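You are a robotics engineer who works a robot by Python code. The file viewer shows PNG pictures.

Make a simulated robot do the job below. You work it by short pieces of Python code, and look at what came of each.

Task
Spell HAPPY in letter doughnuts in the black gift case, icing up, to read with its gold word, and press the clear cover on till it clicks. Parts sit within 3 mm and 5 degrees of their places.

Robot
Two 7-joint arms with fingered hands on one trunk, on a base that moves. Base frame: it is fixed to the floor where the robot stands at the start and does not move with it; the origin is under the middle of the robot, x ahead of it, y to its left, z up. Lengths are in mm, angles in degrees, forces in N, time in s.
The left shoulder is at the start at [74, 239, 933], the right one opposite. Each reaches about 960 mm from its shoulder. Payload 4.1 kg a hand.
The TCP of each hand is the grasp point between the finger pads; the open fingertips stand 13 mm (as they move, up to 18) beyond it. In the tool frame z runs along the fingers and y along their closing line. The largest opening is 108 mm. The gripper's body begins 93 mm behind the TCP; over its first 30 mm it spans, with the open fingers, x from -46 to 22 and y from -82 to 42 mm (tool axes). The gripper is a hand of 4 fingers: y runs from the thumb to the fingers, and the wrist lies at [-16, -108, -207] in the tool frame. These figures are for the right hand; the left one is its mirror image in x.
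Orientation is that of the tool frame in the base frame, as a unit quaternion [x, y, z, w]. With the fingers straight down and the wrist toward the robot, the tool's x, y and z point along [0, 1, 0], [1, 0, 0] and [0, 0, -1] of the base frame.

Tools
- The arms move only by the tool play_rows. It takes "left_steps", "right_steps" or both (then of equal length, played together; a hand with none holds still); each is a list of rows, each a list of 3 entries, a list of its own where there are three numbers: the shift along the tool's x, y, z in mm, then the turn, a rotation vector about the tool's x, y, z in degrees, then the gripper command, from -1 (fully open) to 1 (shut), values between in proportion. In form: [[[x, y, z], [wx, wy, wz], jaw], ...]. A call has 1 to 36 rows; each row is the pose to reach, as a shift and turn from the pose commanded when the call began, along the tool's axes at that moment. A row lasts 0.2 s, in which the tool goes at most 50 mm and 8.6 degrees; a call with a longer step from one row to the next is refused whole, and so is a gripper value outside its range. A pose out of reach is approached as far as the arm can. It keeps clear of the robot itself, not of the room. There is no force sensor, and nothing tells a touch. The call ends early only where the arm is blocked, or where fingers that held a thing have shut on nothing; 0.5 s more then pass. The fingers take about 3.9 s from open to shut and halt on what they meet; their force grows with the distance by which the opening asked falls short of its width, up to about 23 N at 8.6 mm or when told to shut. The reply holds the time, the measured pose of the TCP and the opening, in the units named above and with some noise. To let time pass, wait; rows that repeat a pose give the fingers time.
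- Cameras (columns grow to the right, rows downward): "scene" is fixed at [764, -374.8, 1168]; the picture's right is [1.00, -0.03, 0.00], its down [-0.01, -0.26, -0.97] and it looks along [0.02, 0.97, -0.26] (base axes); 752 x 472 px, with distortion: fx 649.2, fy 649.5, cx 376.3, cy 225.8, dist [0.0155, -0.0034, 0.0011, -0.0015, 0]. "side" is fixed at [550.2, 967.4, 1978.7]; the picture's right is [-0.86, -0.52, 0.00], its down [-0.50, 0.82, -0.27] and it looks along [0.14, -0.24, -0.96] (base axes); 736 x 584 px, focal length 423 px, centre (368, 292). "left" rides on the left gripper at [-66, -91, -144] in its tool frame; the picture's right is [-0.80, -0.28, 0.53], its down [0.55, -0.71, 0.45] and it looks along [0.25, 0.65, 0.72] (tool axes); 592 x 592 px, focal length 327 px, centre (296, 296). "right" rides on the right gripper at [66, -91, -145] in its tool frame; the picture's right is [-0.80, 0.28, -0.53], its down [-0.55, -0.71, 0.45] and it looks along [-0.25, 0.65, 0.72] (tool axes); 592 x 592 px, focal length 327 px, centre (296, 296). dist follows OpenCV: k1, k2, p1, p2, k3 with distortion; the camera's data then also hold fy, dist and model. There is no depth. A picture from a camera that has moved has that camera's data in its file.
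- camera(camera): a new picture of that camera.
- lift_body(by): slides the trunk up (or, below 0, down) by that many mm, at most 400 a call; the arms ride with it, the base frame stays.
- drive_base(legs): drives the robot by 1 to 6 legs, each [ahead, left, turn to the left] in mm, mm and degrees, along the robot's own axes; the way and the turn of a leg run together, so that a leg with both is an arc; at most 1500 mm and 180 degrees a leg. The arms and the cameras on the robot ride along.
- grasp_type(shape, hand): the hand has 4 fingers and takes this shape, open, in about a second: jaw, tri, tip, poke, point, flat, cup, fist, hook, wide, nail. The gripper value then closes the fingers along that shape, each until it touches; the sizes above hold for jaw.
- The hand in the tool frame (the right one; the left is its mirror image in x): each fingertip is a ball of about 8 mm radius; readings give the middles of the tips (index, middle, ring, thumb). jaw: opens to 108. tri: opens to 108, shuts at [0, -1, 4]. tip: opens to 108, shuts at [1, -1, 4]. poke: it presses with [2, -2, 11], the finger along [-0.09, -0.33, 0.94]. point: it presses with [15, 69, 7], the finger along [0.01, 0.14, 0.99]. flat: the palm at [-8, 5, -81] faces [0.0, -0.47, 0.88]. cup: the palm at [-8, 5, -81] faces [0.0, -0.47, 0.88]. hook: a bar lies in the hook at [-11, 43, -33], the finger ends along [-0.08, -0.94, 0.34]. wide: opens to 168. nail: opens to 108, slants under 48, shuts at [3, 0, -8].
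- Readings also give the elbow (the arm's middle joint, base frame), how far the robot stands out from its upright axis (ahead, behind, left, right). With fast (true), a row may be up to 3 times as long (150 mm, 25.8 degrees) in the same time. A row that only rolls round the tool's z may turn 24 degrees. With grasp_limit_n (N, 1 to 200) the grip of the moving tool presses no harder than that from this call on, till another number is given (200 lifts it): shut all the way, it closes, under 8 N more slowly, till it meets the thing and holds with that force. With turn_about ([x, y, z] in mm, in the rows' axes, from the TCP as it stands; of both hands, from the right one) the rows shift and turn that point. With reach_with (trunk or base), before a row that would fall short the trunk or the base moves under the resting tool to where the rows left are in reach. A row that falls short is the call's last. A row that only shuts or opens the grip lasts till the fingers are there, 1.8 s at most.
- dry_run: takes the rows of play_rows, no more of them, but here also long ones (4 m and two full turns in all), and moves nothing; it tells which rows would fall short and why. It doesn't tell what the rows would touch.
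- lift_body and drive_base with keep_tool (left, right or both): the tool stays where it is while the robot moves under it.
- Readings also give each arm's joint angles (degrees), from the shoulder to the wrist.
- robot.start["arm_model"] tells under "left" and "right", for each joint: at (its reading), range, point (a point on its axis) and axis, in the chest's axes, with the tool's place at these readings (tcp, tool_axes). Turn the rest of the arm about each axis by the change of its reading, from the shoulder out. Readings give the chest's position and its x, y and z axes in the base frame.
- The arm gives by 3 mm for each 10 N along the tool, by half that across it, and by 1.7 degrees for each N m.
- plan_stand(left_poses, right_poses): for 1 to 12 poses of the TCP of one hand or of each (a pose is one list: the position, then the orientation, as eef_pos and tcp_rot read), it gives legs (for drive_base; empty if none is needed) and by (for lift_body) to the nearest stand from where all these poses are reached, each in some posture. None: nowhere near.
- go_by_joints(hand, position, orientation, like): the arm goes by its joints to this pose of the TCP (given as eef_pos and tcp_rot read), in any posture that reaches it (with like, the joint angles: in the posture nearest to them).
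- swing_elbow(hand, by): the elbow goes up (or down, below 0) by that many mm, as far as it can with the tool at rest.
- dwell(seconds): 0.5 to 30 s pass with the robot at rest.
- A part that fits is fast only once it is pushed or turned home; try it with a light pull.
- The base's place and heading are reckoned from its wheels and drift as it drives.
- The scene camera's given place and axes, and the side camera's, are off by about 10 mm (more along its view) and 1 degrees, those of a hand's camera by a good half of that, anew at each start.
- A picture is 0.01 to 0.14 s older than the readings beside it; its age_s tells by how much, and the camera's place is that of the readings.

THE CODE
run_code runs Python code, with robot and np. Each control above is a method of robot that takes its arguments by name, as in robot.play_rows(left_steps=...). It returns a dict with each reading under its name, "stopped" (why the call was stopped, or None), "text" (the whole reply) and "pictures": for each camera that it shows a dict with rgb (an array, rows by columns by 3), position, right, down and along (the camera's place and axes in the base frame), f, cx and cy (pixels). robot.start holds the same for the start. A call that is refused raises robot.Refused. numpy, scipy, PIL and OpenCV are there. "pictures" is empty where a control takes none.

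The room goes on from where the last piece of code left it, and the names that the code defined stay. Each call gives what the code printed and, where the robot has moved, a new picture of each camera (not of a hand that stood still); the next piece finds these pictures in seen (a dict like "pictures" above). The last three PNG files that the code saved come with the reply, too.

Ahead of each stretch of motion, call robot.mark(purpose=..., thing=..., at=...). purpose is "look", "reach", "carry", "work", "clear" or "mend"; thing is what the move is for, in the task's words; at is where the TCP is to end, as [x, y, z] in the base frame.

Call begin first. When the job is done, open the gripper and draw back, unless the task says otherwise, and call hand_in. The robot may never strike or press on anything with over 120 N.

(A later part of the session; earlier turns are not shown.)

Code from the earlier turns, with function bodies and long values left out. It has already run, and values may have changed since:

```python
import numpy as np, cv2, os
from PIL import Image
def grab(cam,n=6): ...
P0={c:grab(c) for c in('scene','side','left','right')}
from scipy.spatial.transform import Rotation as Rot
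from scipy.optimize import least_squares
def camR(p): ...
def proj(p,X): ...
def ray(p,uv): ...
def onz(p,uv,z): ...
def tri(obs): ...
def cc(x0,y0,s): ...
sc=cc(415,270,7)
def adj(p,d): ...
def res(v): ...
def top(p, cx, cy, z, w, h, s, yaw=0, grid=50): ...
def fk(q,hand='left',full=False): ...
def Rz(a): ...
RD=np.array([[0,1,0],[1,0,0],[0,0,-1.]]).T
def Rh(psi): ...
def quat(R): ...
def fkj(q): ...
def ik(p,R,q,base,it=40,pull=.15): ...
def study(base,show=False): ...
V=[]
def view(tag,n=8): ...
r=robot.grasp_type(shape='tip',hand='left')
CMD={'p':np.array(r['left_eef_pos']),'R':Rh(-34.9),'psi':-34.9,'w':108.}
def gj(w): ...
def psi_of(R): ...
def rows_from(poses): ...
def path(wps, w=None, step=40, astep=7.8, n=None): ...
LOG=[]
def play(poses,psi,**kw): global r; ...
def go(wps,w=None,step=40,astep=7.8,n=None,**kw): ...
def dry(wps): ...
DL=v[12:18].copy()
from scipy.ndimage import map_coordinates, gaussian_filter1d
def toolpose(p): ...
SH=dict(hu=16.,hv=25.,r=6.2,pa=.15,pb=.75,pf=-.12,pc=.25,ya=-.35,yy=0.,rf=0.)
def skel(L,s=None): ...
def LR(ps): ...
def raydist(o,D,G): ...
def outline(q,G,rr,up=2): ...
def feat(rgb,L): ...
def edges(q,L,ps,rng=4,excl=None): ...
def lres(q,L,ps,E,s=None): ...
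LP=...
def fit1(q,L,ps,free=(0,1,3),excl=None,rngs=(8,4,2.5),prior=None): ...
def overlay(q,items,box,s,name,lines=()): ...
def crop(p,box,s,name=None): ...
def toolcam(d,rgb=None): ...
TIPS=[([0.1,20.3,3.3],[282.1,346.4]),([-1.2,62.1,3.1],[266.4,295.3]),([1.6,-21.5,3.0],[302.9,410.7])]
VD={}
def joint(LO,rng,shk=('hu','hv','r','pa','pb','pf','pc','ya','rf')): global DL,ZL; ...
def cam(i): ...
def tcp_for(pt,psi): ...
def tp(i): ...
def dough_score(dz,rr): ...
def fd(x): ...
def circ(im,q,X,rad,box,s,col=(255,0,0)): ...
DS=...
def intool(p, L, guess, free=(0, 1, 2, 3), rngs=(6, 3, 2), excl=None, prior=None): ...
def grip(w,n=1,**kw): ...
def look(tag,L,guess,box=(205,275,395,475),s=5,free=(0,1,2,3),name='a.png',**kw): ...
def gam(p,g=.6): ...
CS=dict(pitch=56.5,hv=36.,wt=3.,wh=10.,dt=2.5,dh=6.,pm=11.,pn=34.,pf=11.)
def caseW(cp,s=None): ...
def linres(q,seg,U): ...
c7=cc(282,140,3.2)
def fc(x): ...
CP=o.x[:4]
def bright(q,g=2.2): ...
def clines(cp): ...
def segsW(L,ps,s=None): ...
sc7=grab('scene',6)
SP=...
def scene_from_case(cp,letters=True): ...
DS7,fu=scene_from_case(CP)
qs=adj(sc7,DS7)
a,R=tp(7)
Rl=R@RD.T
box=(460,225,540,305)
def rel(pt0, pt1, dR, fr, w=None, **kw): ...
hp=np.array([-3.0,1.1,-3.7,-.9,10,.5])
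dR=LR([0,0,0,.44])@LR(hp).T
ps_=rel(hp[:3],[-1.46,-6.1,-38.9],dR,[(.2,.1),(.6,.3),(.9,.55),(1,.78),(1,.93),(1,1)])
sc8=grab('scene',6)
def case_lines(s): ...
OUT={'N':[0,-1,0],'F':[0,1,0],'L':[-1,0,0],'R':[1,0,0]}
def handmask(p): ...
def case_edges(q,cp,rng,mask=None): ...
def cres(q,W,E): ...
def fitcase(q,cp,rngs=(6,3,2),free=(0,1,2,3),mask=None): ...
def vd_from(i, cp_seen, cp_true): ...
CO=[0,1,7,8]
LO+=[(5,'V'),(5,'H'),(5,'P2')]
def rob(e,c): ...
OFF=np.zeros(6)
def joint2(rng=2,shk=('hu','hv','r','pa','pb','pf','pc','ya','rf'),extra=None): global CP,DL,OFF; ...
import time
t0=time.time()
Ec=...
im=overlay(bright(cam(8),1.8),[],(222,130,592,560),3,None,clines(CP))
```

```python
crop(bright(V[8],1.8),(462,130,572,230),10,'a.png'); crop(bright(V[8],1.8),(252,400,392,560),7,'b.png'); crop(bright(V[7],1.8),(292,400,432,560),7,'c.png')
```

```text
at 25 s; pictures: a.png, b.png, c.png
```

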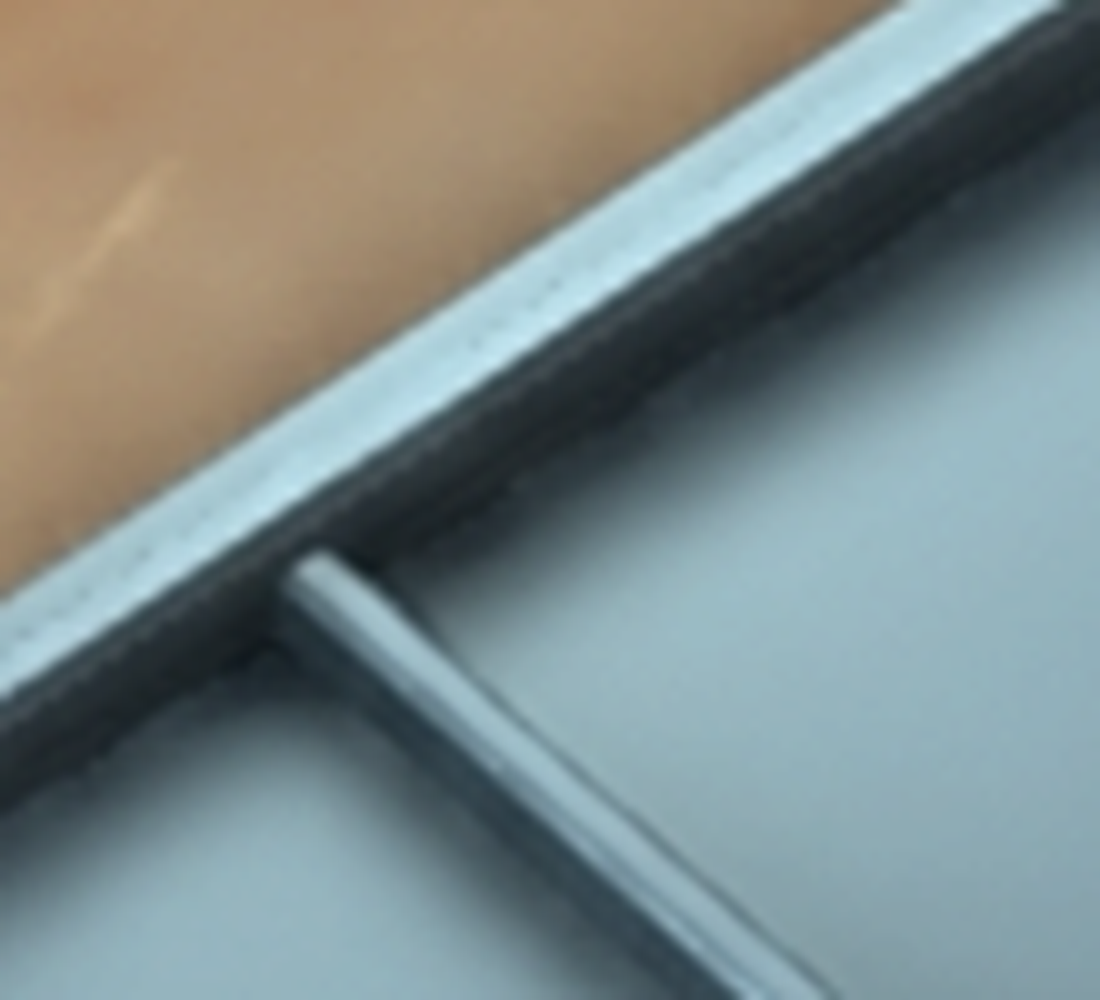

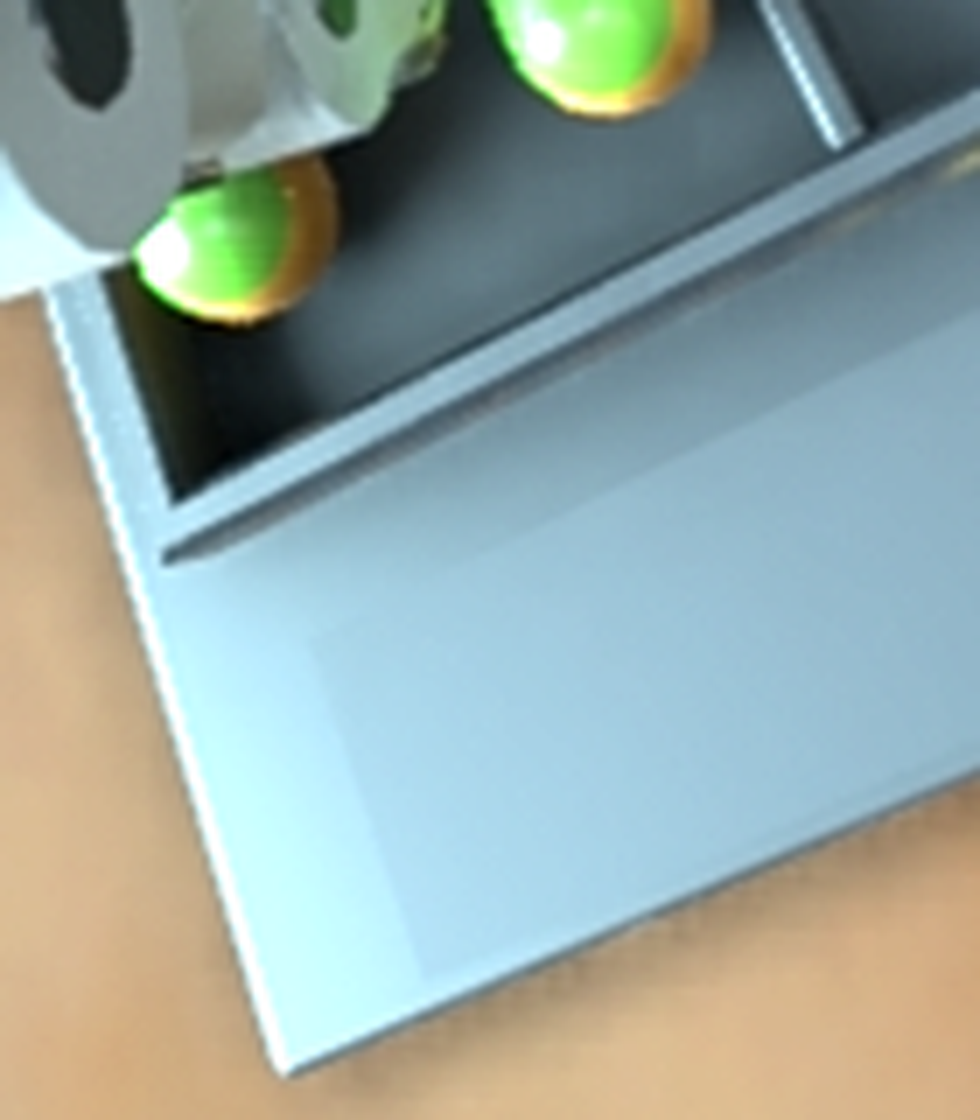

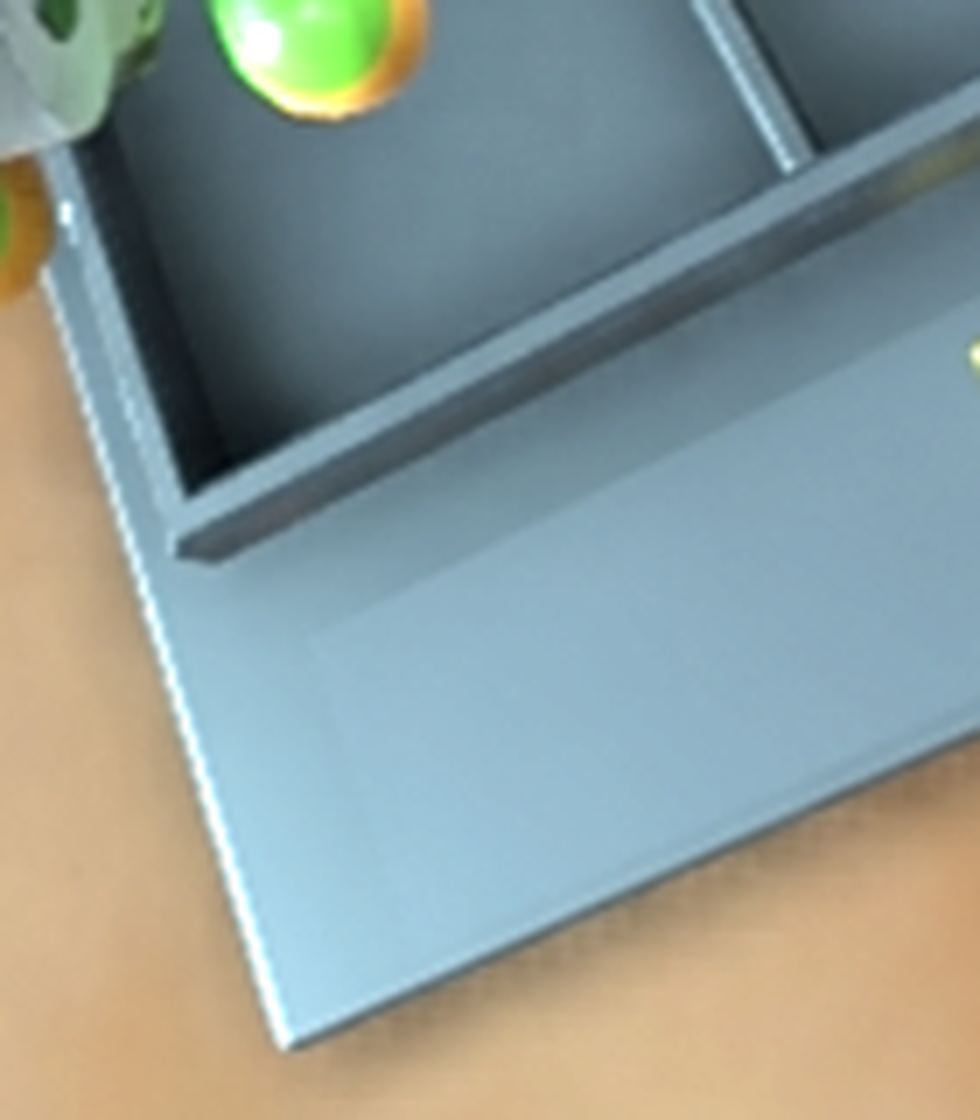

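```python
a8=cc(462,130,10);b8=cc(252,400,7);b7=cc(292,400,7)
PT=[(8,'d3c',1,a8(303,565)),(8,'itN',0,b8(176,503)),(8,'otN',0,b8(158,560)),(8,'obN',0,b8(192,562)),(8,'plN',0,b8(282,1076)),
    (7,'itN',0,b7(189,496)),(7,'otN',0,b7(173,553)),(7,'obN',0,b7(213,563)),(7,'plN',0,b7(283,1049)),(7,'d1c',1,c7(224,588)),(7,'d2c',1,c7(455,437)),(7,'d3c',1,c7(718,271))]
PL=[(8,'ibF',a8(200,690)),(8,'ibF',a8(1000,172)),(7,'ibL',b7(180,320)),(7,'obN',b7(600,375))]
def case_edges(q,cp,rng,mask=None):
    rgb=q['rgb'].astype(float); Y=rgb.mean(-1)/70; Cc=(rgb[...,2]-rgb[...,0])/(rgb.mean(-1)+10)
    col=((Cc<.0)|(feat(q['rgb'],'H')>.3)|(feat(q['rgb'],'Y')>.2)).astype(np.uint8)
    if mask is None: mask=handmask(q)
    W=caseW(cp);R=LR(cp);out=[];t=np.arange(-rng-1.5,rng+1.51,.25);H_,W_=Y.shape
    vis=lambda n,o:(q['position']-W[n][0])@(R@o)>0
    items=[('it'+s,np.array(o),Y) for s,o in OUT.items()]+[('ot'+s,-np.array(o),Y) for s,o in OUT.items() if vis('ot'+s,o)]
    items+=[('d%d%s'%(k,s),np.array([o,0,0]),Y) for k in(1,2,3,4) for s,o in(('l',1),('r',-1))]
    items+=[(('pb' if vis('pl'+s,o) else 'pl')+s,-np.array(o),Cc) for s,o in OUT.items() if s=='N' or (q['position']-W['pl'+s][0])@(R@o)>-.6*(q['position'][2]-cp[2])]
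    for n,ins,F in items:
        a,b=W[n];Ln=np.linalg.norm(b-a);d=(b-a)/Ln
        for s0 in np.arange(5,Ln-12,8):
            X=a+np.outer(s0+np.linspace(0,8,12),d)
            if ((X-q['position'])@q['along']).min()<30: continue
            U=proj(q,X);T=U[-1]-U[0];T/=np.linalg.norm(T);N=np.array([-T[1],T[0]])
            if (proj(q,X[0]+R@ins*.5)-U[0])@N<0:N=-N
            P=U[:,None]+t[None,:,None]*N
            if P.min()<1 or P[...,0].max()>W_-2 or P[...,1].max()>H_-2: continue
            ii=P[...,1].astype(int),P[...,0].astype(int)
            if mask[ii].any() or (F is Y and col[ii].mean()>.15): continue
            f=map_coordinates(F,[P[...,1]-.5,P[...,0]-.5],order=1).mean(0);g=gaussian_filter1d(f,2,order=1)*4;k=6+g[6:-6].argmax()
            if k<=6 or k>=len(t)-7 or g[k]<(.035 if F is Y else .1): continue
            dk=.5*(g[k-1]-g[k+1])/(g[k-1]-2*g[k]+g[k+1]); out.append((n,U.mean(0)+N*(t[k]+dk*.25)))
    return out
def joint2(rng=2,shk=('hu','hv','r','pa','pb','pf','pc','ya','rf')):
    global DL,CP,OFF,DS
    Ls=sorted({L for _,L in LO}); vs=sorted({i for i,_ in LO}|set(CO)); ck=list(CS)
    Es=[edges(cam(i),L,LP[L],rng)[::2] for i,L in LO]; Ec=[case_edges(cam(i),CP,rng if i>1 else 1.5) for i in CO]
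    def un(x):
        k=17; s=dict(SH);s.update(zip(shk,x[k:k+len(shk)])); k+=len(shk); c=dict(zip(ck,x[k:k+len(ck)])); k+=len(ck)
        lp={L:np.array([x[k+3*j],x[k+3*j+1],x[6] if L[-1]!='c' else x[9]+11.2,x[k+3*j+2]]) for j,L in enumerate(Ls)}; k+=3*len(Ls)
        return x[:6],x[7:11],x[11:17],s,c,lp,{i:x[k+6*j:k+6*j+6] for j,i in enumerate(vs)}
    def f(x):
        d,cp,off,s,c,lp,vd=un(x); N={i:adj(V[i],vd[i]) for i in vs}; Q={i:adj(N[i],d) for i in vs}; r=[]; W=caseW(cp,c)
        for (i,L),E in zip(LO,Es):
            if len(E): r.append(rob(lres(Q[i],L,lp[L],E,s),.12*rng)/(1.6 if L=='R' else .8))
        for i,E in zip(CO,Ec): r.append(rob(cres(Q[i],W,E),.4)/.8)
        r+=[(proj(Q[i],W[n][e])-u)/.35 for i,n,e,u in PT]+[linres(Q[i],W[n],u)/.4 for i,n,u in PL]
        qs=adj(P0['scene'],x[-6:]); r+=[(proj(qs,W[n][e])-u)/.35 for n,e,u in SP]+[x[-6:]/[10,10,15,1,1,1]]
        r.append(d/[3.5,3.5,5,.4,.4,.4]); r.append(np.array([c[k]-CS[k] for k in ck])/2); r.append(off/[2,2,2,.2,.2,.2])
        for i in vs:
            a,R=toolpose(N[i]); a0,R0=toolpose(V[i]); r+=[(a-a0)/1.1,vd[i][3:]/.12,(a-V[i]['r']['left_eef_pos'])/1.1]
            if 'cmd' in V[i]: r+=[(a-V[i]['cmd']['p']-off[:3])/.7,(Rot.from_matrix(R@V[i]['cmd']['R'].T).as_rotvec(degrees=True)-off[3:])/.2]
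        r+=[(proj(toolcam(d),a)-b)/1.5 for a,b in TIPS]
        return np.concatenate(r)
    x0=np.r_[DL,LP['V'][2],CP,OFF,[SH[k] for k in shk],[CS[k] for k in ck],np.ravel([[LP[L][0],LP[L][1],LP[L][3]] for L in Ls]),np.ravel([VD.get(i,np.zeros(6)) for i in vs]),DS]
    o=least_squares(f,x0,x_scale='jac',max_nfev=8); DL,CP,OFF,s,c,lp,vd=un(o.x); SH.update(s); CS.update(c); LP.update(lp); VD.update(vd); DS=o.x[-6:]
    print('cost',o.cost,len(o.fun),'DL',DL,'z',o.x[6],'CP',CP,'off',OFF,'DS',DS); return Ec
DS=DS7.copy(); CS.update(wt=3,dt=2.2)
for g_ in(3,2): Ec=joint2(g_)
print({k:round(float(x),2) for k,x in {**SH}.items()},{k:round(float(x),2) for k,x in CS.items()})
def cell(k): return CP[:3]+LR(CP)@[(k-3)*CS['pitch'],0,11.2]
a,R=tp(8);Rl=R@RD.T; qs=adj(sc8,DS)
for z in(-5,-7,-9):
    ps,E,e,q=intool(V[8],'H',[-1.5-(z+6.5)*.6,2.4-(z+6.5)*.42,z,-1.5,12,0,.83,1.01],free=(0,1,3,4,5,6,7),rngs=(3,2))
    X=a+Rl@(ps[:3]+(LR(ps)@[SH['hu'],0,-4.2])*[ps[6],ps[7],1]); print(ps,(proj(qs,X)-[460,245])*13,'uvz',LR(CP).T@(a+Rl@ps[:3]-cell(1)),Rot.from_matrix(LR(CP).T@Rl@LR(ps)).as_rotvec(degrees=True))
box=(460,245,540,325); im=overlay(qs,[],box,13,None,clines(CP))
for t in(0,3): circ(im,qs,a+R@r['left_fingertips'][t],8,box,13,(255,255,0))
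Image.fromarray(im).save('a.png')
```

```text
cost 226.22165482846077 3149 DL [ 0.78 -3.58  6.09  0.73  0.45 -0.09] z 815.6883941610657 CP [941.2  424.04 804.52 -12.49] off [-1.13  0.34  0.98 -0.03  0.15 -0.11] DS [ 3.12 -7.32  0.81 -0.65 -0.35  0.28]
cost 157.00539547017544 3062 DL [ 0.63 -3.78  6.68  0.64  0.48 -0.1 ] z 815.2460598763532 CP [941.42 424.34 804.03 -12.46] off [-1.15  0.36  0.97 -0.03  0.15 -0.11] DS [ 4.05 -6.    2.45 -0.61 -0.38  0.27]
{'hu': 16.97, 'hv': 24.86, 'r': 6.08, 'pa': 0.46, 'pb': 0.89, 'pf': -0.11, 'pc': 0.49, 'ya': -0.51, 'yy': 0.0, 'rf': -0.04} {'pitch': 56.39, 'hv': 37.03, 'wt': 3.38, 'wh': 7.83, 'dt': 2.66, 'dh': 5.22, 'pm': 7.23, 'pn': 31.79, 'pf': 8.28, 'hu': 141.92, 'pt': 4.32}
[-1.54  1.77 -5.   -0.85  9.95  0.55  0.85  0.99] [476.94 692.6 ] uvz [ 0.51 -1.24  2.97] [-0.07 -0.02 -0.05]
[-0.23  2.55 -7.   -1.72 12.86 -1.15  0.82  1.01] [484.8  705.87] uvz [-0.27 -0.31  0.77] [ 2.83 -1.89 -0.74]
[ 1.02  3.38 -9.   -1.27 12.39 -0.16  0.84  1.02] [492.38 724.53] uvz [-1.1   0.56 -1.43] [ 2.37 -0.81 -0.39]
at 25 s; pictures: a.png
```

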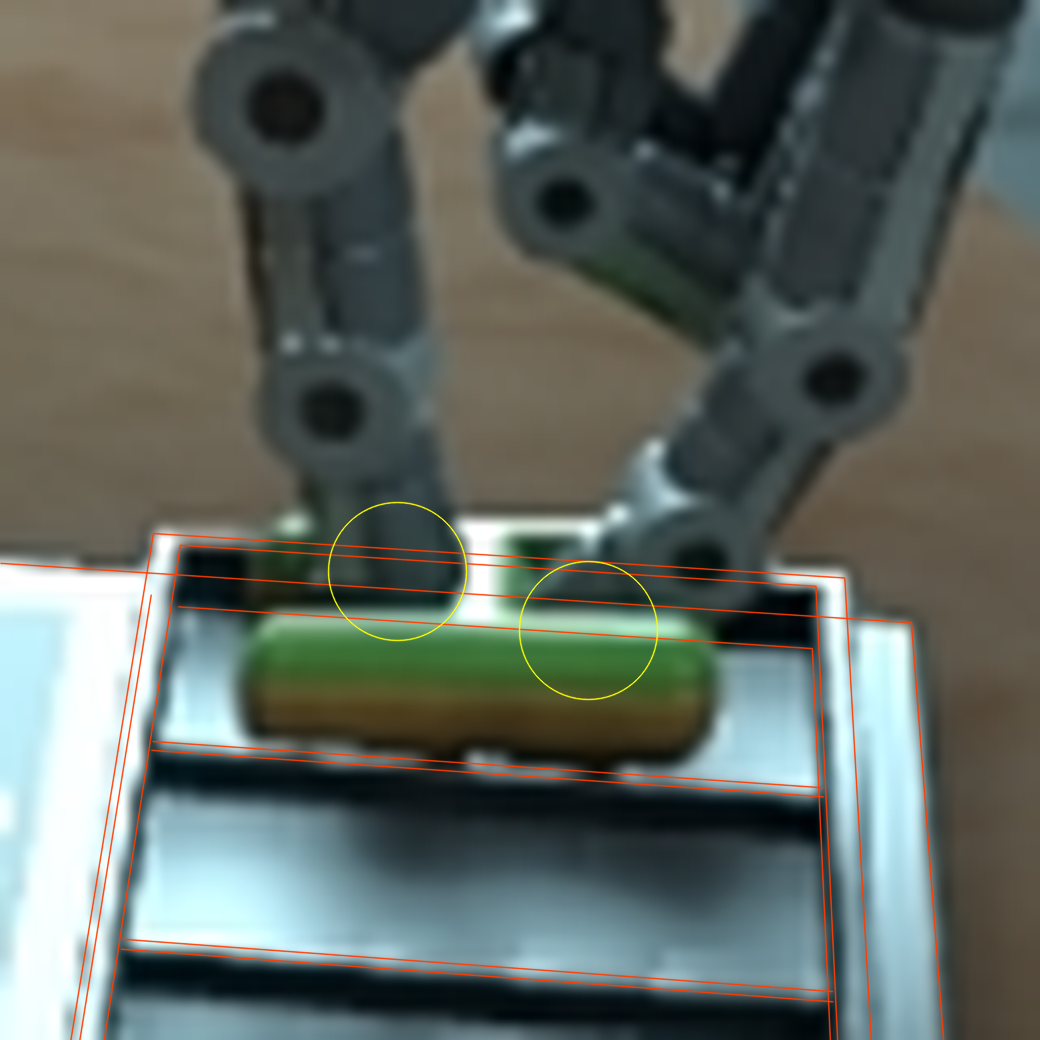

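```python
d=LR(CP)@[-.5,1.0,-2.8]; c=CMD['p']+d
play([(CMD['p']+d*.6,CMD['R'],0),(c,CMD['R'],0),(c,CMD['R'],22)],CMD['psi'])
ph=look('rel_H','H',[-1.3,1.8,-5.3,-.9,10,.5,1,1],free=(0,1,3,6,7),rngs=(8,5,3,2))
def incell(i,L,k,**kw):
    cp,E,e=fitcase(cam(i),CP,rngs=(6,3,2)); vd_from(i,cp,CP)
    ps,E2,e2=fit1(cam(i),L,np.r_[cell(k),CP[3]],**kw)
    print('case',cp-CP,len(E),round(e,2),'|',L,'uvz',LR(CP).T@(ps[:3]-cell(k)),'yaw',round(ps[3]-CP[3],2),len(E2),round(e2,2)); return ps
incell(-1,'H',1)
sc9=grab('scene',6); crop(sc9,(460,245,540,325),13,'c.png')
```

```text
rows 3 stopped None pos [966.4, 531.9, 820.7] err [-2.17 -0.62  1.27] [-0.14 -0.16 -0.32] w 24.5 
 tips [[0.1, 19.4, 3.3], [9.7, -4.1, -52.5], [26.8, -7.4, -61.6], [1.8, -20.5, 2.3]] q [14.1, 40.1, -1.7, 80.9, 29.4, -70.1, 24.3] chest [150.2, 399.4, 1302.7]
rel_H 9 in tool [-0.41  2.57 -5.3  -0.8  10.    0.5   0.99  1.  ] 289 0.18 tool [965.34 531.62 820.26]
case [ 0.42 -1.22  0.36  0.56] 100 0.55 | H uvz [-0.58 -0.59  0.  ] yaw -0.67 310 0.2
at 27 s; pictures: scene, left, side, a.png, c.png
```

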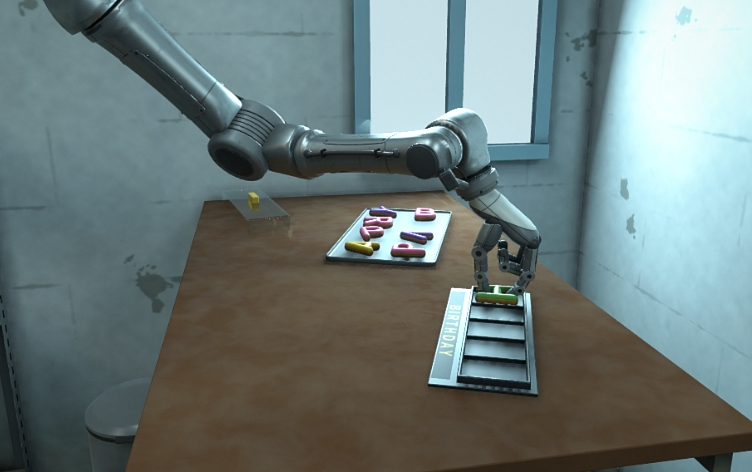

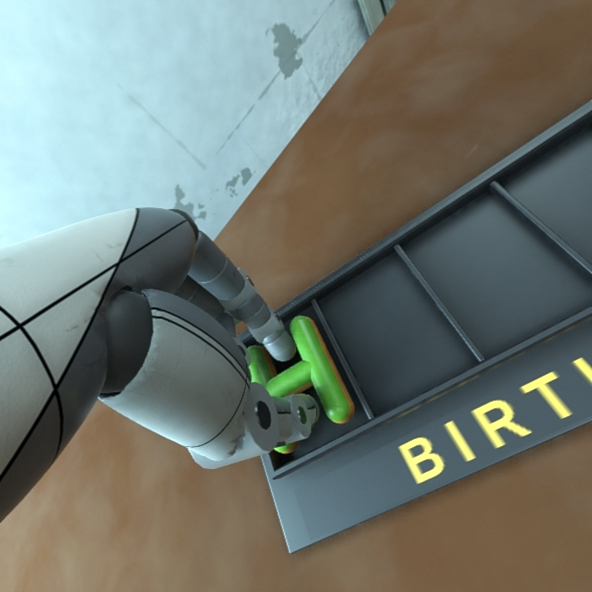

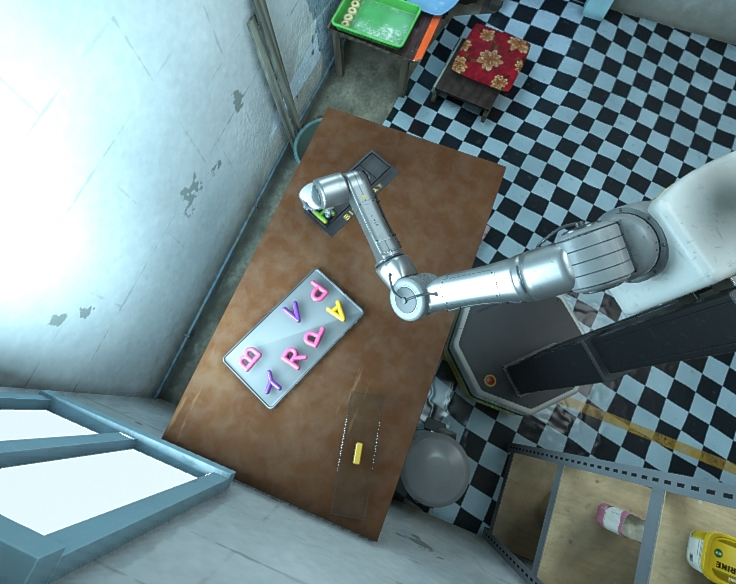

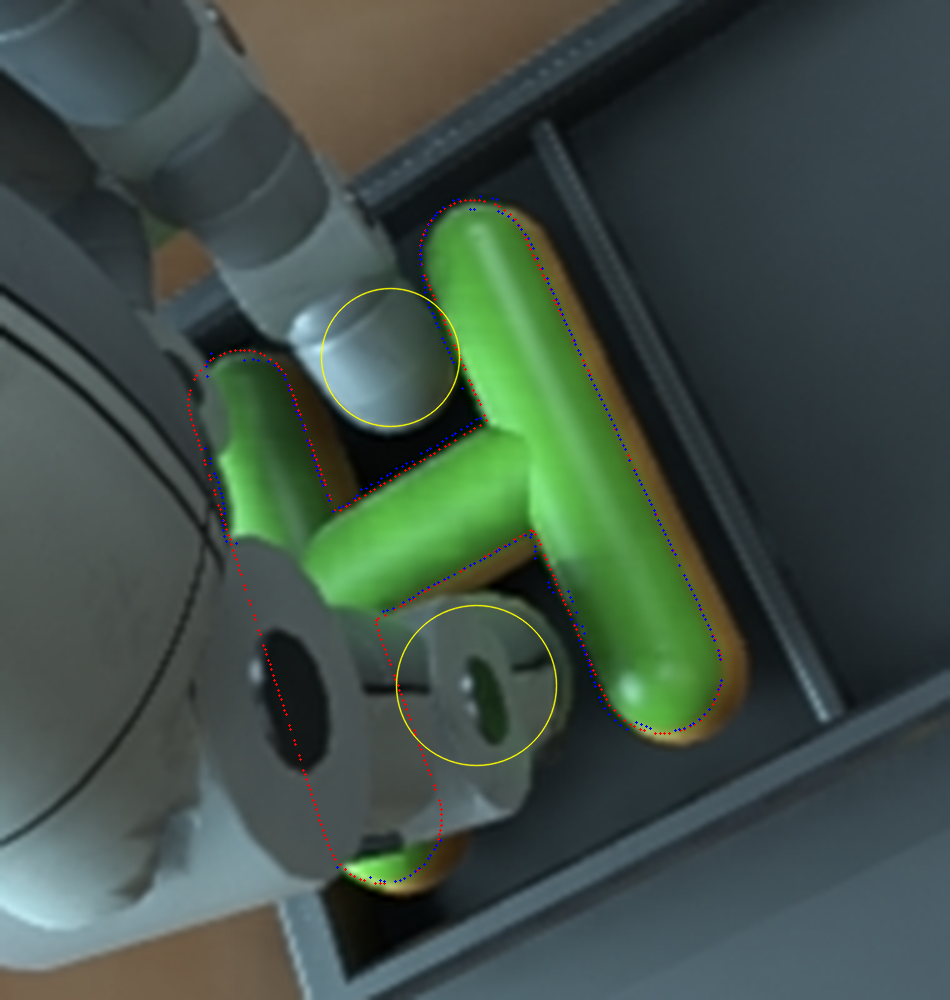

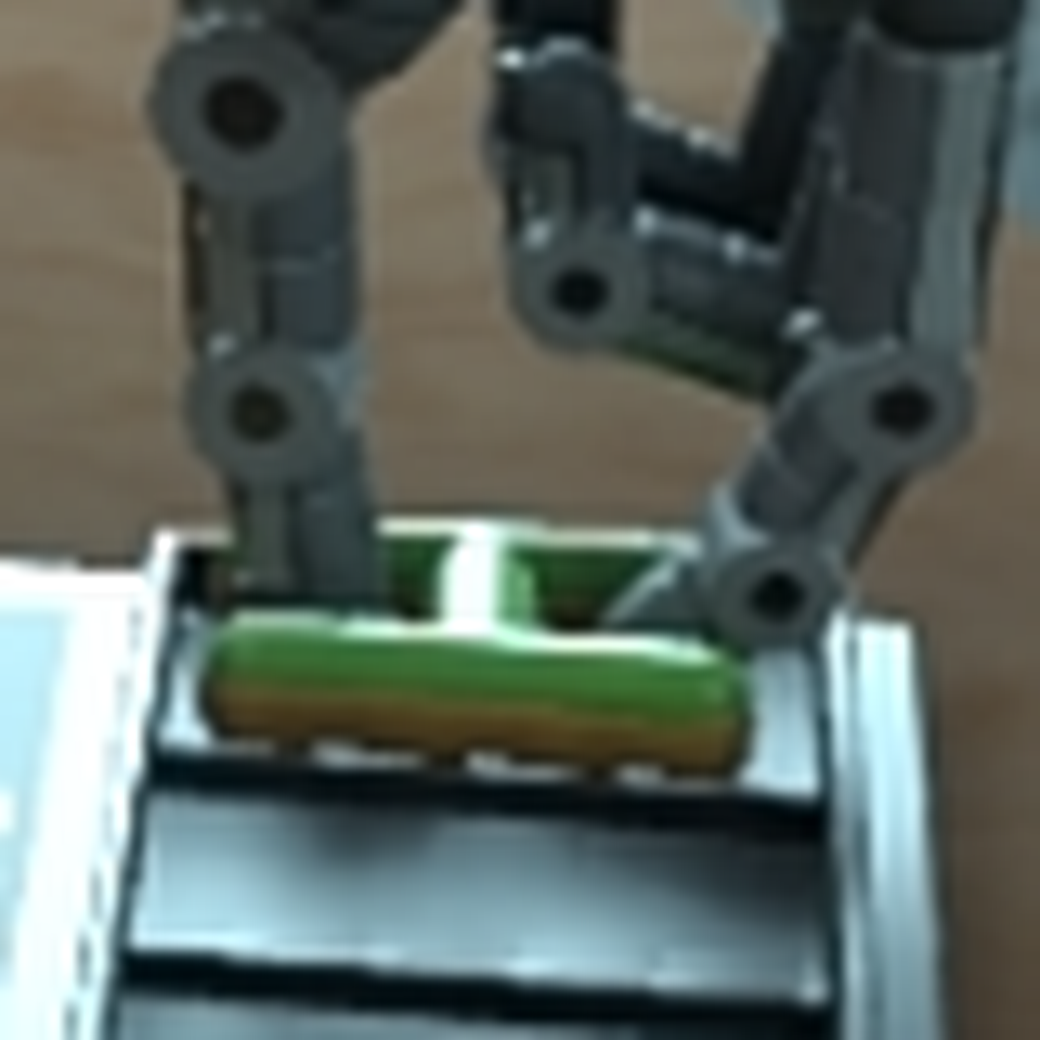

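```python
def travel(wps,w=None,up=(5,14,27),step=40,astep=7.8,dry=False,**kw):
    sv=dict(CMD); c=CMD['p'].copy(); lift=[(c+[0,0,z],CMD['R'],CMD['w']) for z in up]
    if up: CMD['p']=c+[0,0,up[-1]]
    ps,psi=path(wps,w,step,astep); CMD.update(sv)
    tv=Rot.from_matrix(Rh(CMD['psi']).T@CMD['R']).as_rotvec(); n=len(ps)
    ps=[(p,R@Rot.from_rotvec(tv*(1-(i+1)/n)).as_matrix(),w_) for i,(p,R,w_) in enumerate(ps)]
    if dry: print(len(lift+ps),robot.dry_run(left_steps=rows_from(lift+ps))['text']); return
    return play(lift+ps,psi,**kw)
def gpose(L,uv,h,dpsi,ps=None):
    ps=LP[L] if ps is None else ps; psi=ps[3]+dpsi
    return tcp_for(np.array(ps[:3])+LR(ps)@[uv[0],uv[1],h-11.2],psi)-OFF[:3],psi
MID=np.array([0.5,-0.6,3.1])
g,psi=gpose('A',(0,12),12.5,-90); print(LP['A'],g,psi)
c=CMD['p']; wps=[(c[0]-12,c[1]+15,c[2]+48,-5),(g[0]+20,g[1]-25,868,psi-10),(g[0],g[1],g[2]+22,psi)]
travel(wps,w=36,dry=True)
robot.mark(purpose='reach',thing='letter doughnut A',at=[float(x) for x in g])
travel(wps,w=36)
def atletter(tag,L,others=()):
    p=view(tag); p['cmd']=dict(CMD); q=cam(-1); it=[]
    for K in (L,)+tuple(others):
        ps,E,e=fit1(q,K,LP[K],rngs=(10,6,3,2)); print(len(V)-1,K,ps,ps-LP[K],len(E),round(e,2)); it.append((K,ps,E))
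    overlay(q,it,(192,272,512,592),3.2,'a.png'); return it[0][1]
pa=atletter('pre_A','A',['P1'])
```

```text
[759.5  778.38 815.25 158.14] [750.2  782.86 818.68] 68.14213390741813
15 every row is in reach
left fingertips at the last pose, as now bent (base frame): [[756.0, 800.0, 838.0], [738.0, 783.0, 895.0], [721.0, 786.0, 904.0], [740.0, 764.0, 839.0]]
rows 15 stopped None pos [747.7, 783.2, 841.3] err [-2.5   0.34  0.62] [ 0.13  0.09 -0.16] w 33.7 
 tips [[-0.1, 25.8, 5.0], [9.9, -4.8, -50.9], [26.8, -7.6, -60.0], [2.2, -25.8, 3.2]] q [-15.7, 23.8, 21.8, 110.8, -9.0, -99.4, 80.6] chest [150.1, 400.2, 1302.7]
10 A [758.26 777.41 815.25 158.33] [-1.25 -0.97  0.    0.19] 262 0.21
10 P1 [845.4  759.12 815.25 172.62] [-1.65 -0.4   0.   -0.59] 349 0.1
at 30 s; pictures: scene, left, side, a.png
```

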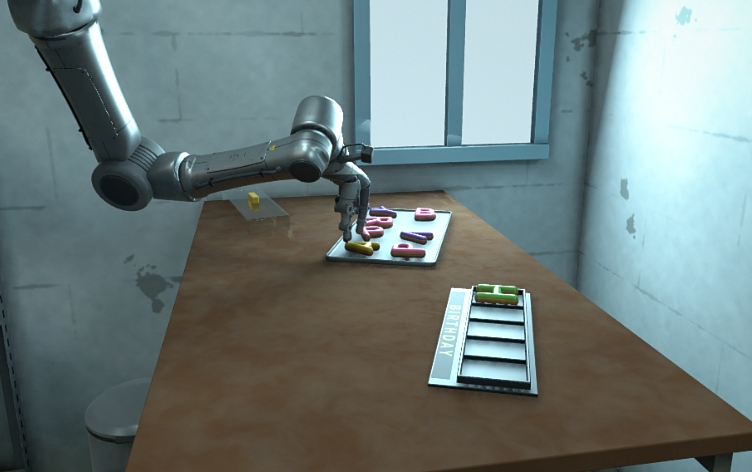

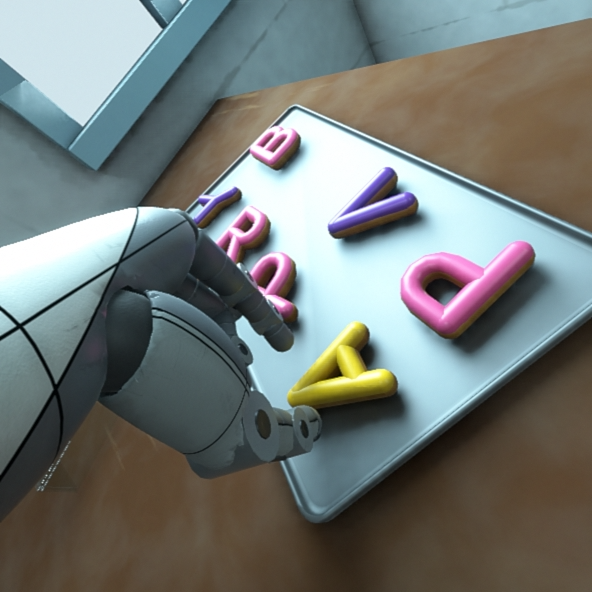

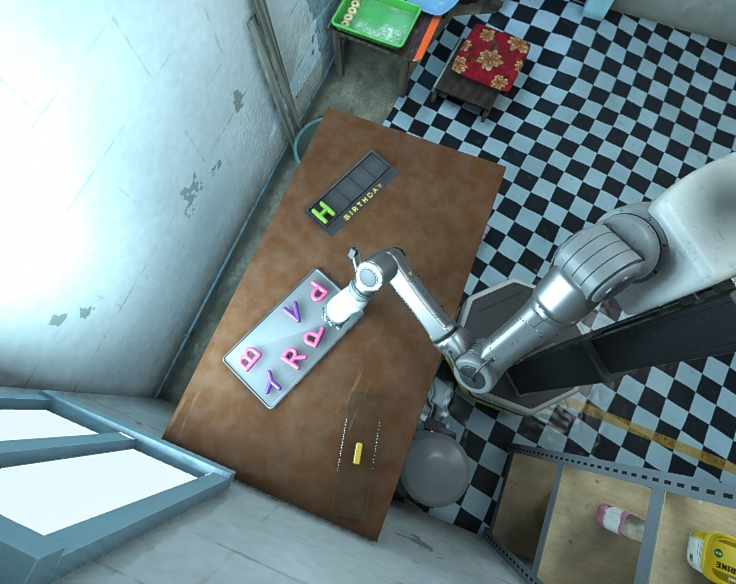

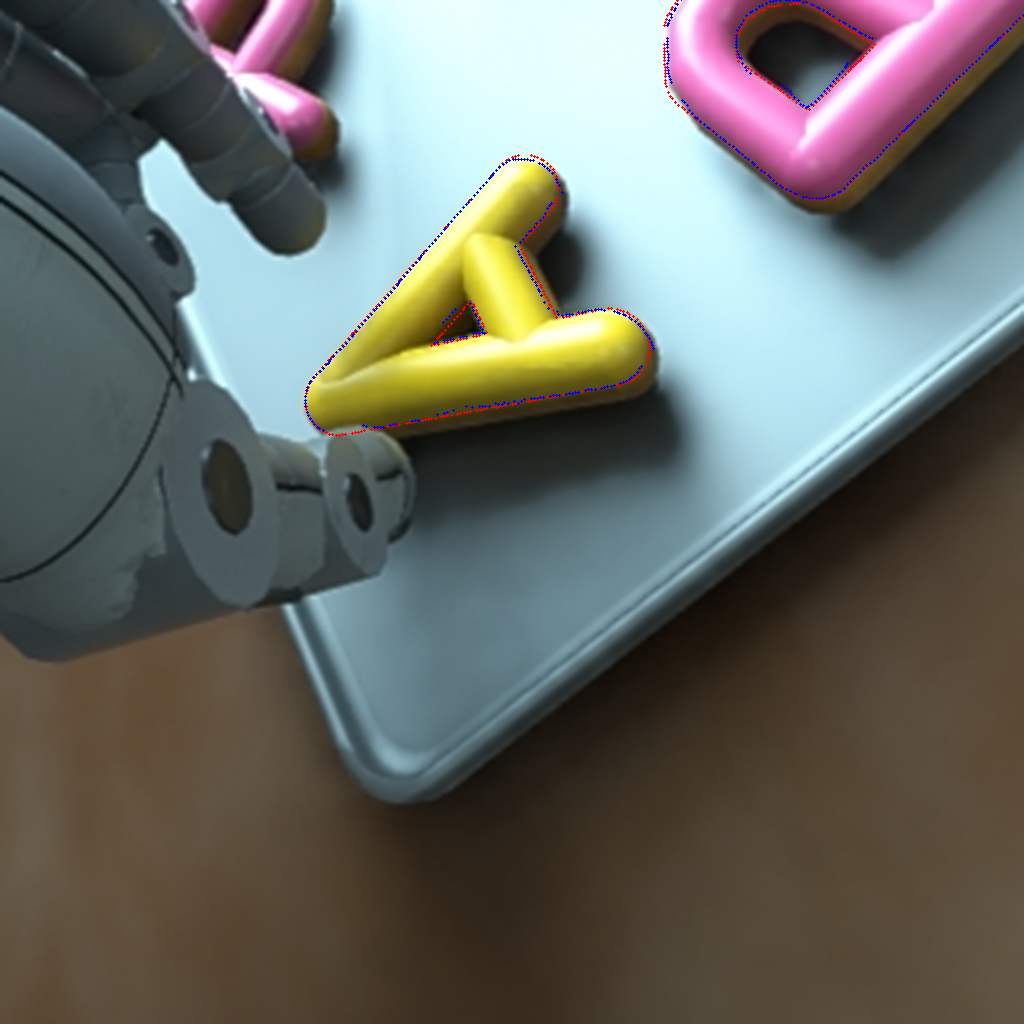

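```python
V[9]['cmd']=LOG[-2][0]
vd_from(10,pa,LP['A'])
LO+=[(10,'A'),(10,'P1'),(10,'V'),(10,'P2')]
for g_ in(3,2): joint2(g_)
print({k:round(float(x),2) for k,x in SH.items()})
def reltarget(L,uv,h,dpsi,ps=None):
    ps=LP[L] if ps is None else ps; a,R=tp(-1); psi=ps[3]+dpsi
    g=tcp_for(np.array(ps[:3])+LR(ps)@[uv[0],uv[1],h-11.2],psi); dp=(psi-psi_of(R)+180)%360-180
    print('move',g-a,round(dp,2),'off now',a-CMD['p']); return CMD['p']+g-a,CMD['psi']+dp
g,psi=reltarget('A',(0,11),12,-90)
assert np.linalg.norm((g-CMD['p'])[:2])<4 and abs(g[2]-818.2)<2.5
go([(*g,psi)],step=10)
pa=look('at_A','A',[-.6,-10.5,-3.9,90],free=(0,1,3))
grip(0,1,grasp_limit_n=2.5); print(r['t'])
pa=look('grip_A','A',np.r_[pa,0,0,1,1],free=(0,1,3,4,5,6),name='b.png')
```

```text
cost 238.46805026853502 3634 DL [ 0.74 -3.68  6.49  0.68  0.46 -0.09] z 815.4295480790325 CP [941.24 424.27 804.24 -12.48] off [-1.39  0.32  0.94 -0.03  0.15 -0.12] DS [ 3.63 -6.4   2.33 -0.62 -0.37  0.28]
cost 173.60195029213227 3530 DL [ 0.78 -3.77  6.56  0.66  0.45 -0.08] z 815.407925706331 CP [941.28 424.37 804.09 -12.48] off [-1.38  0.33  0.94 -0.02  0.16 -0.12] DS [ 3.73 -5.85  2.84 -0.6  -0.37  0.28]
{'hu': 16.93, 'hv': 24.8, 'r': 6.05, 'pa': 0.44, 'pb': 0.87, 'pf': -0.11, 'pc': 0.47, 'ya': -0.51, 'yy': 0.0, 'rf': -0.02}
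move [  2.1   -0.58 -22.59] 0.1 off now [-2.25  0.27  1.21]
rows 4 stopped None pos [750.0, 783.4, 819.3] err [-2.3   1.12  1.21] [-0.09  0.13 -0.26] w 33.7 
 tips [[-0.1, 25.8, 5.0], [9.9, -4.8, -50.9], [26.8, -7.6, -60.0], [2.2, -25.8, 3.2]] q [-15.5, 22.9, 21.0, 107.4, -9.8, -96.0, 81.6] chest [150.2, 400.2, 1302.7]
at_A 11 in tool [ -1.81 -10.03  -3.9   91.03] 233 0.14 tool [751.35 783.65 819.17]
rows 1 stopped None pos [750.0, 783.6, 819.6] err [-2.3   1.32  1.51] [ 0.02  0.11 -0.39] w 19.7 
 tips [[-0.1, 17.4, 5.2], [9.1, -3.5, -54.5], [26.9, -7.1, -63.8], [0.9, -20.6, 4.0]] q [-15.5, 22.9, 21.1, 107.5, -9.8, -96.0, 81.6] chest [150.2, 400.2, 1302.7]
32.7
grip_A 12 in tool [ -1.39 -10.45  -3.9   91.3    0.32   6.99   1.03   1.  ] 199 0.11 tool [751.36 783.82 819.4 ]
at 33 s; pictures: scene, left, side, a.png, b.png
```

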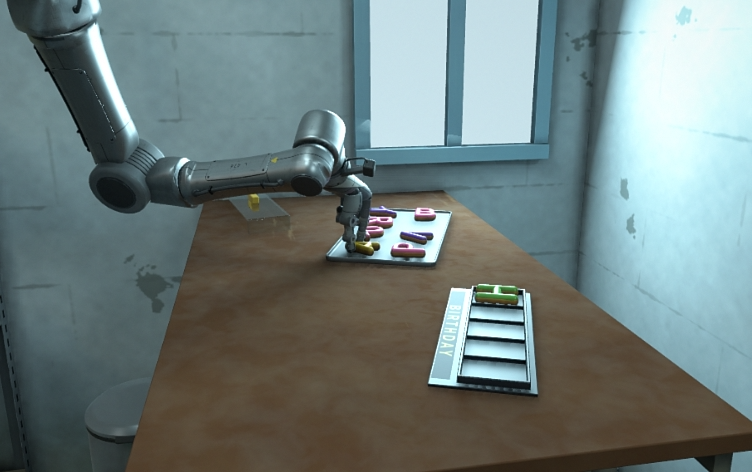

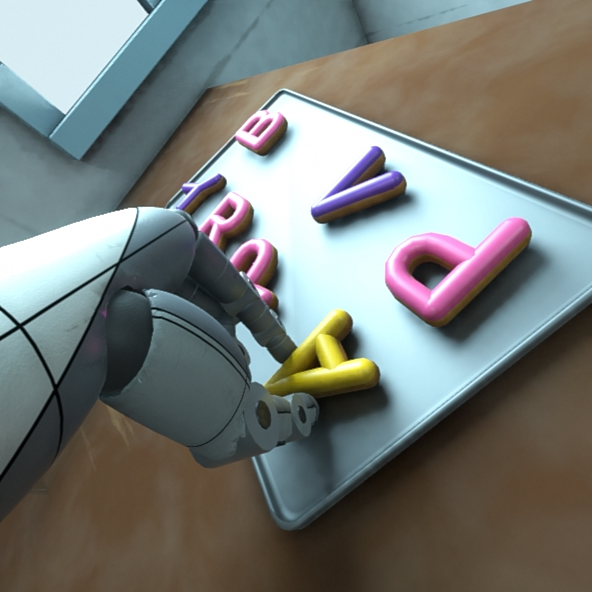

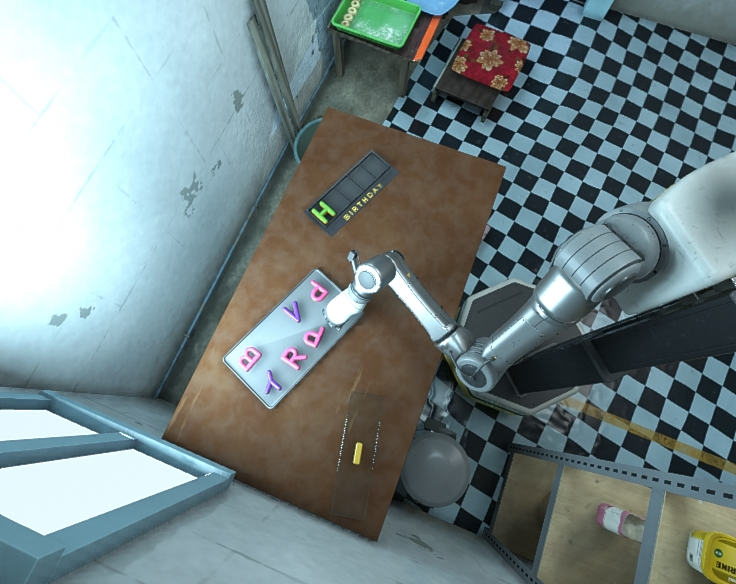

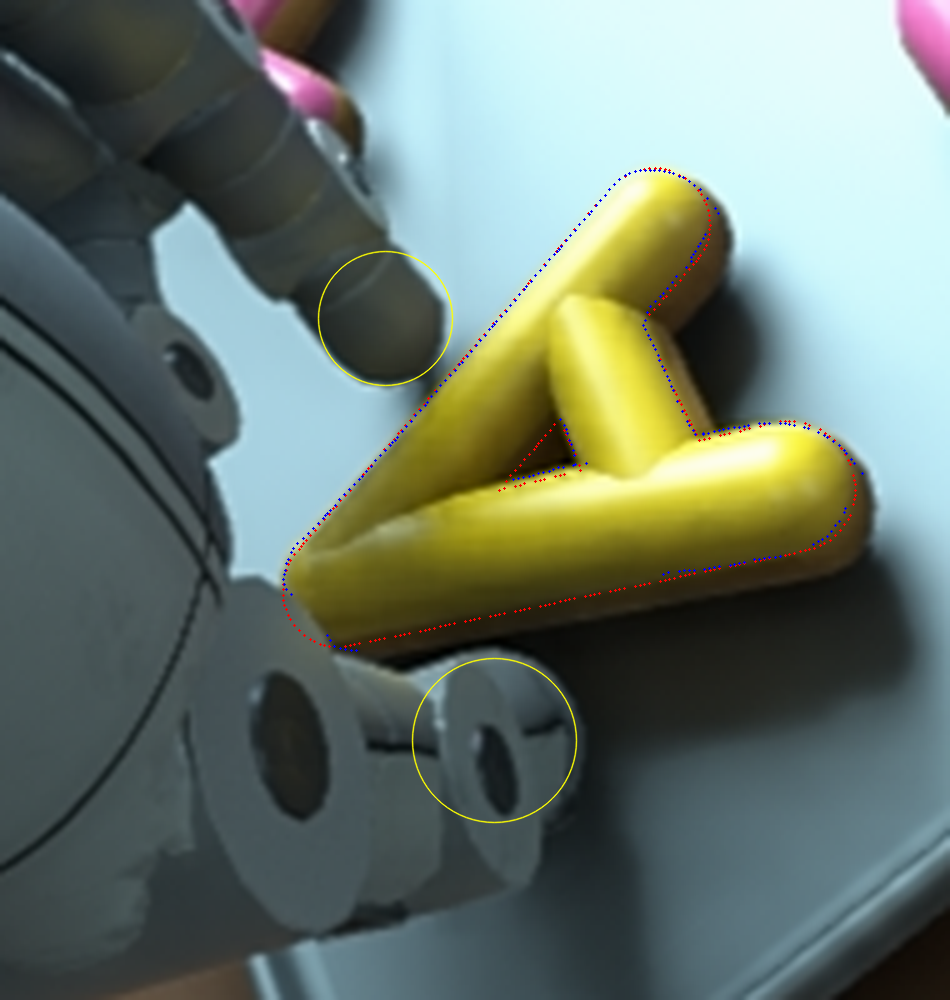

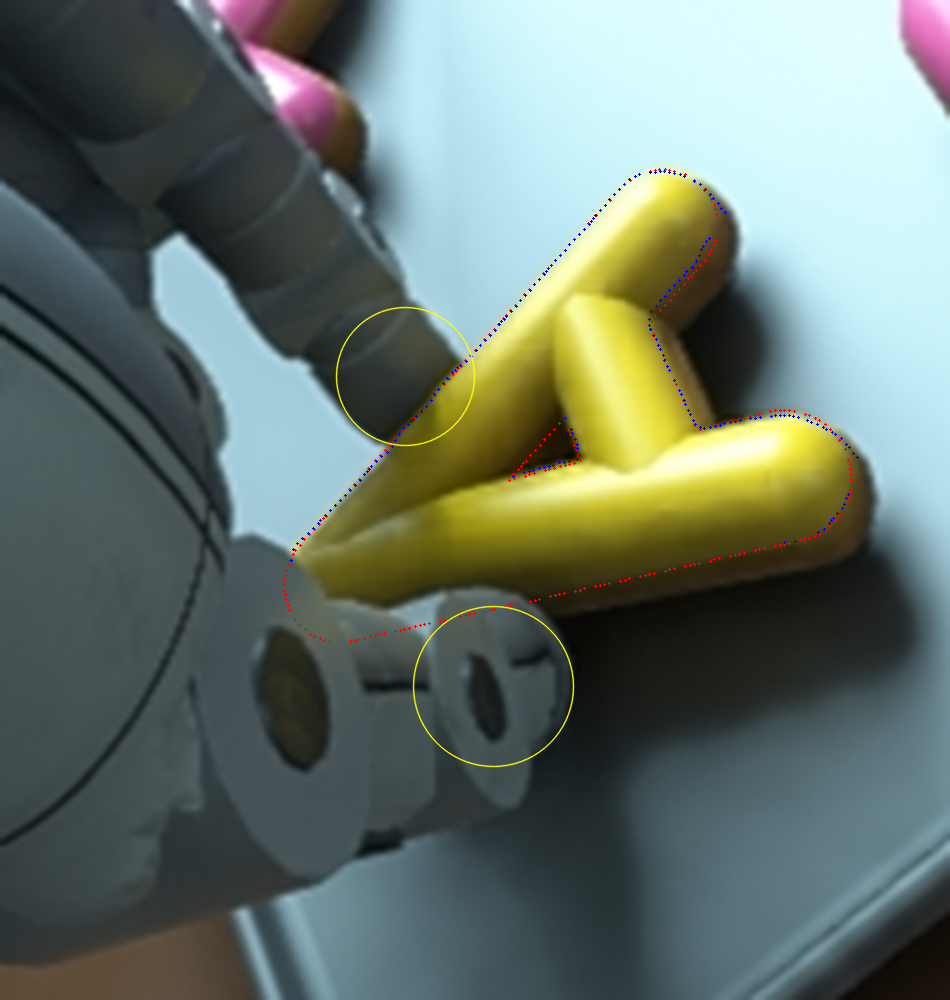

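```python
def placepose(k,hp,dz=0):
    psi=CP[3]-hp[3]; return cell(k)+[0,0,dz]-Rz(psi)@np.array(hp[:3])-OFF[:3],psi
g,psi=placepose(2,pa); print(g,psi)
robot.mark(purpose='carry',thing='letter doughnut A',at=[float(x) for x in g])
c=CMD['p'].copy(); play([(c+[0,0,z],CMD['R'],0) for z in(3,9,16,21)],CMD['psi'])
pa2=look('lift_A','A',pa,free=(0,1,3,4,5,6))
crop(grab('scene',6),(315,195,395,265),13,'b.png')
c=CMD['p']; wps=[(c[0]+8,c[1]-10,c[2]+22,CMD['psi']-10),(g[0]-22,g[1]+42,866,psi+22),(g[0],g[1],g[2]+25,psi)]
travel(wps,up=(),dry=True)
```

```text
[964.66 475.23 818.25] -103.78100900963774
rows 4 stopped None pos [751.2, 783.3, 839.1] err [-1.1   1.02  0.01] [ 0.02  0.11 -0.26] w 19.5 
 tips [[0.2, 16.2, 3.8], [8.9, -3.8, -56.3], [26.9, -7.1, -63.8], [0.2, -18.9, 3.3]] q [-15.1, 23.6, 22.1, 110.0, -9.2, -98.9, 80.2] chest [150.2, 400.3, 1302.7]
lift_A 13 in tool [ -2.01 -10.52  -3.9   95.59   8.63  31.91   1.52   1.  ] 240 0.08 tool [750.55 784.41 839.68]
24 every row is in reach
left fingertips at the last pose, as now bent (base frame): [[959.0, 459.0, 840.0], [972.0, 476.0, 900.0], [990.0, 475.0, 908.0], [968.0, 493.0, 841.0]]
at 34 s; pictures: scene, left, side, a.png, b.png
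```

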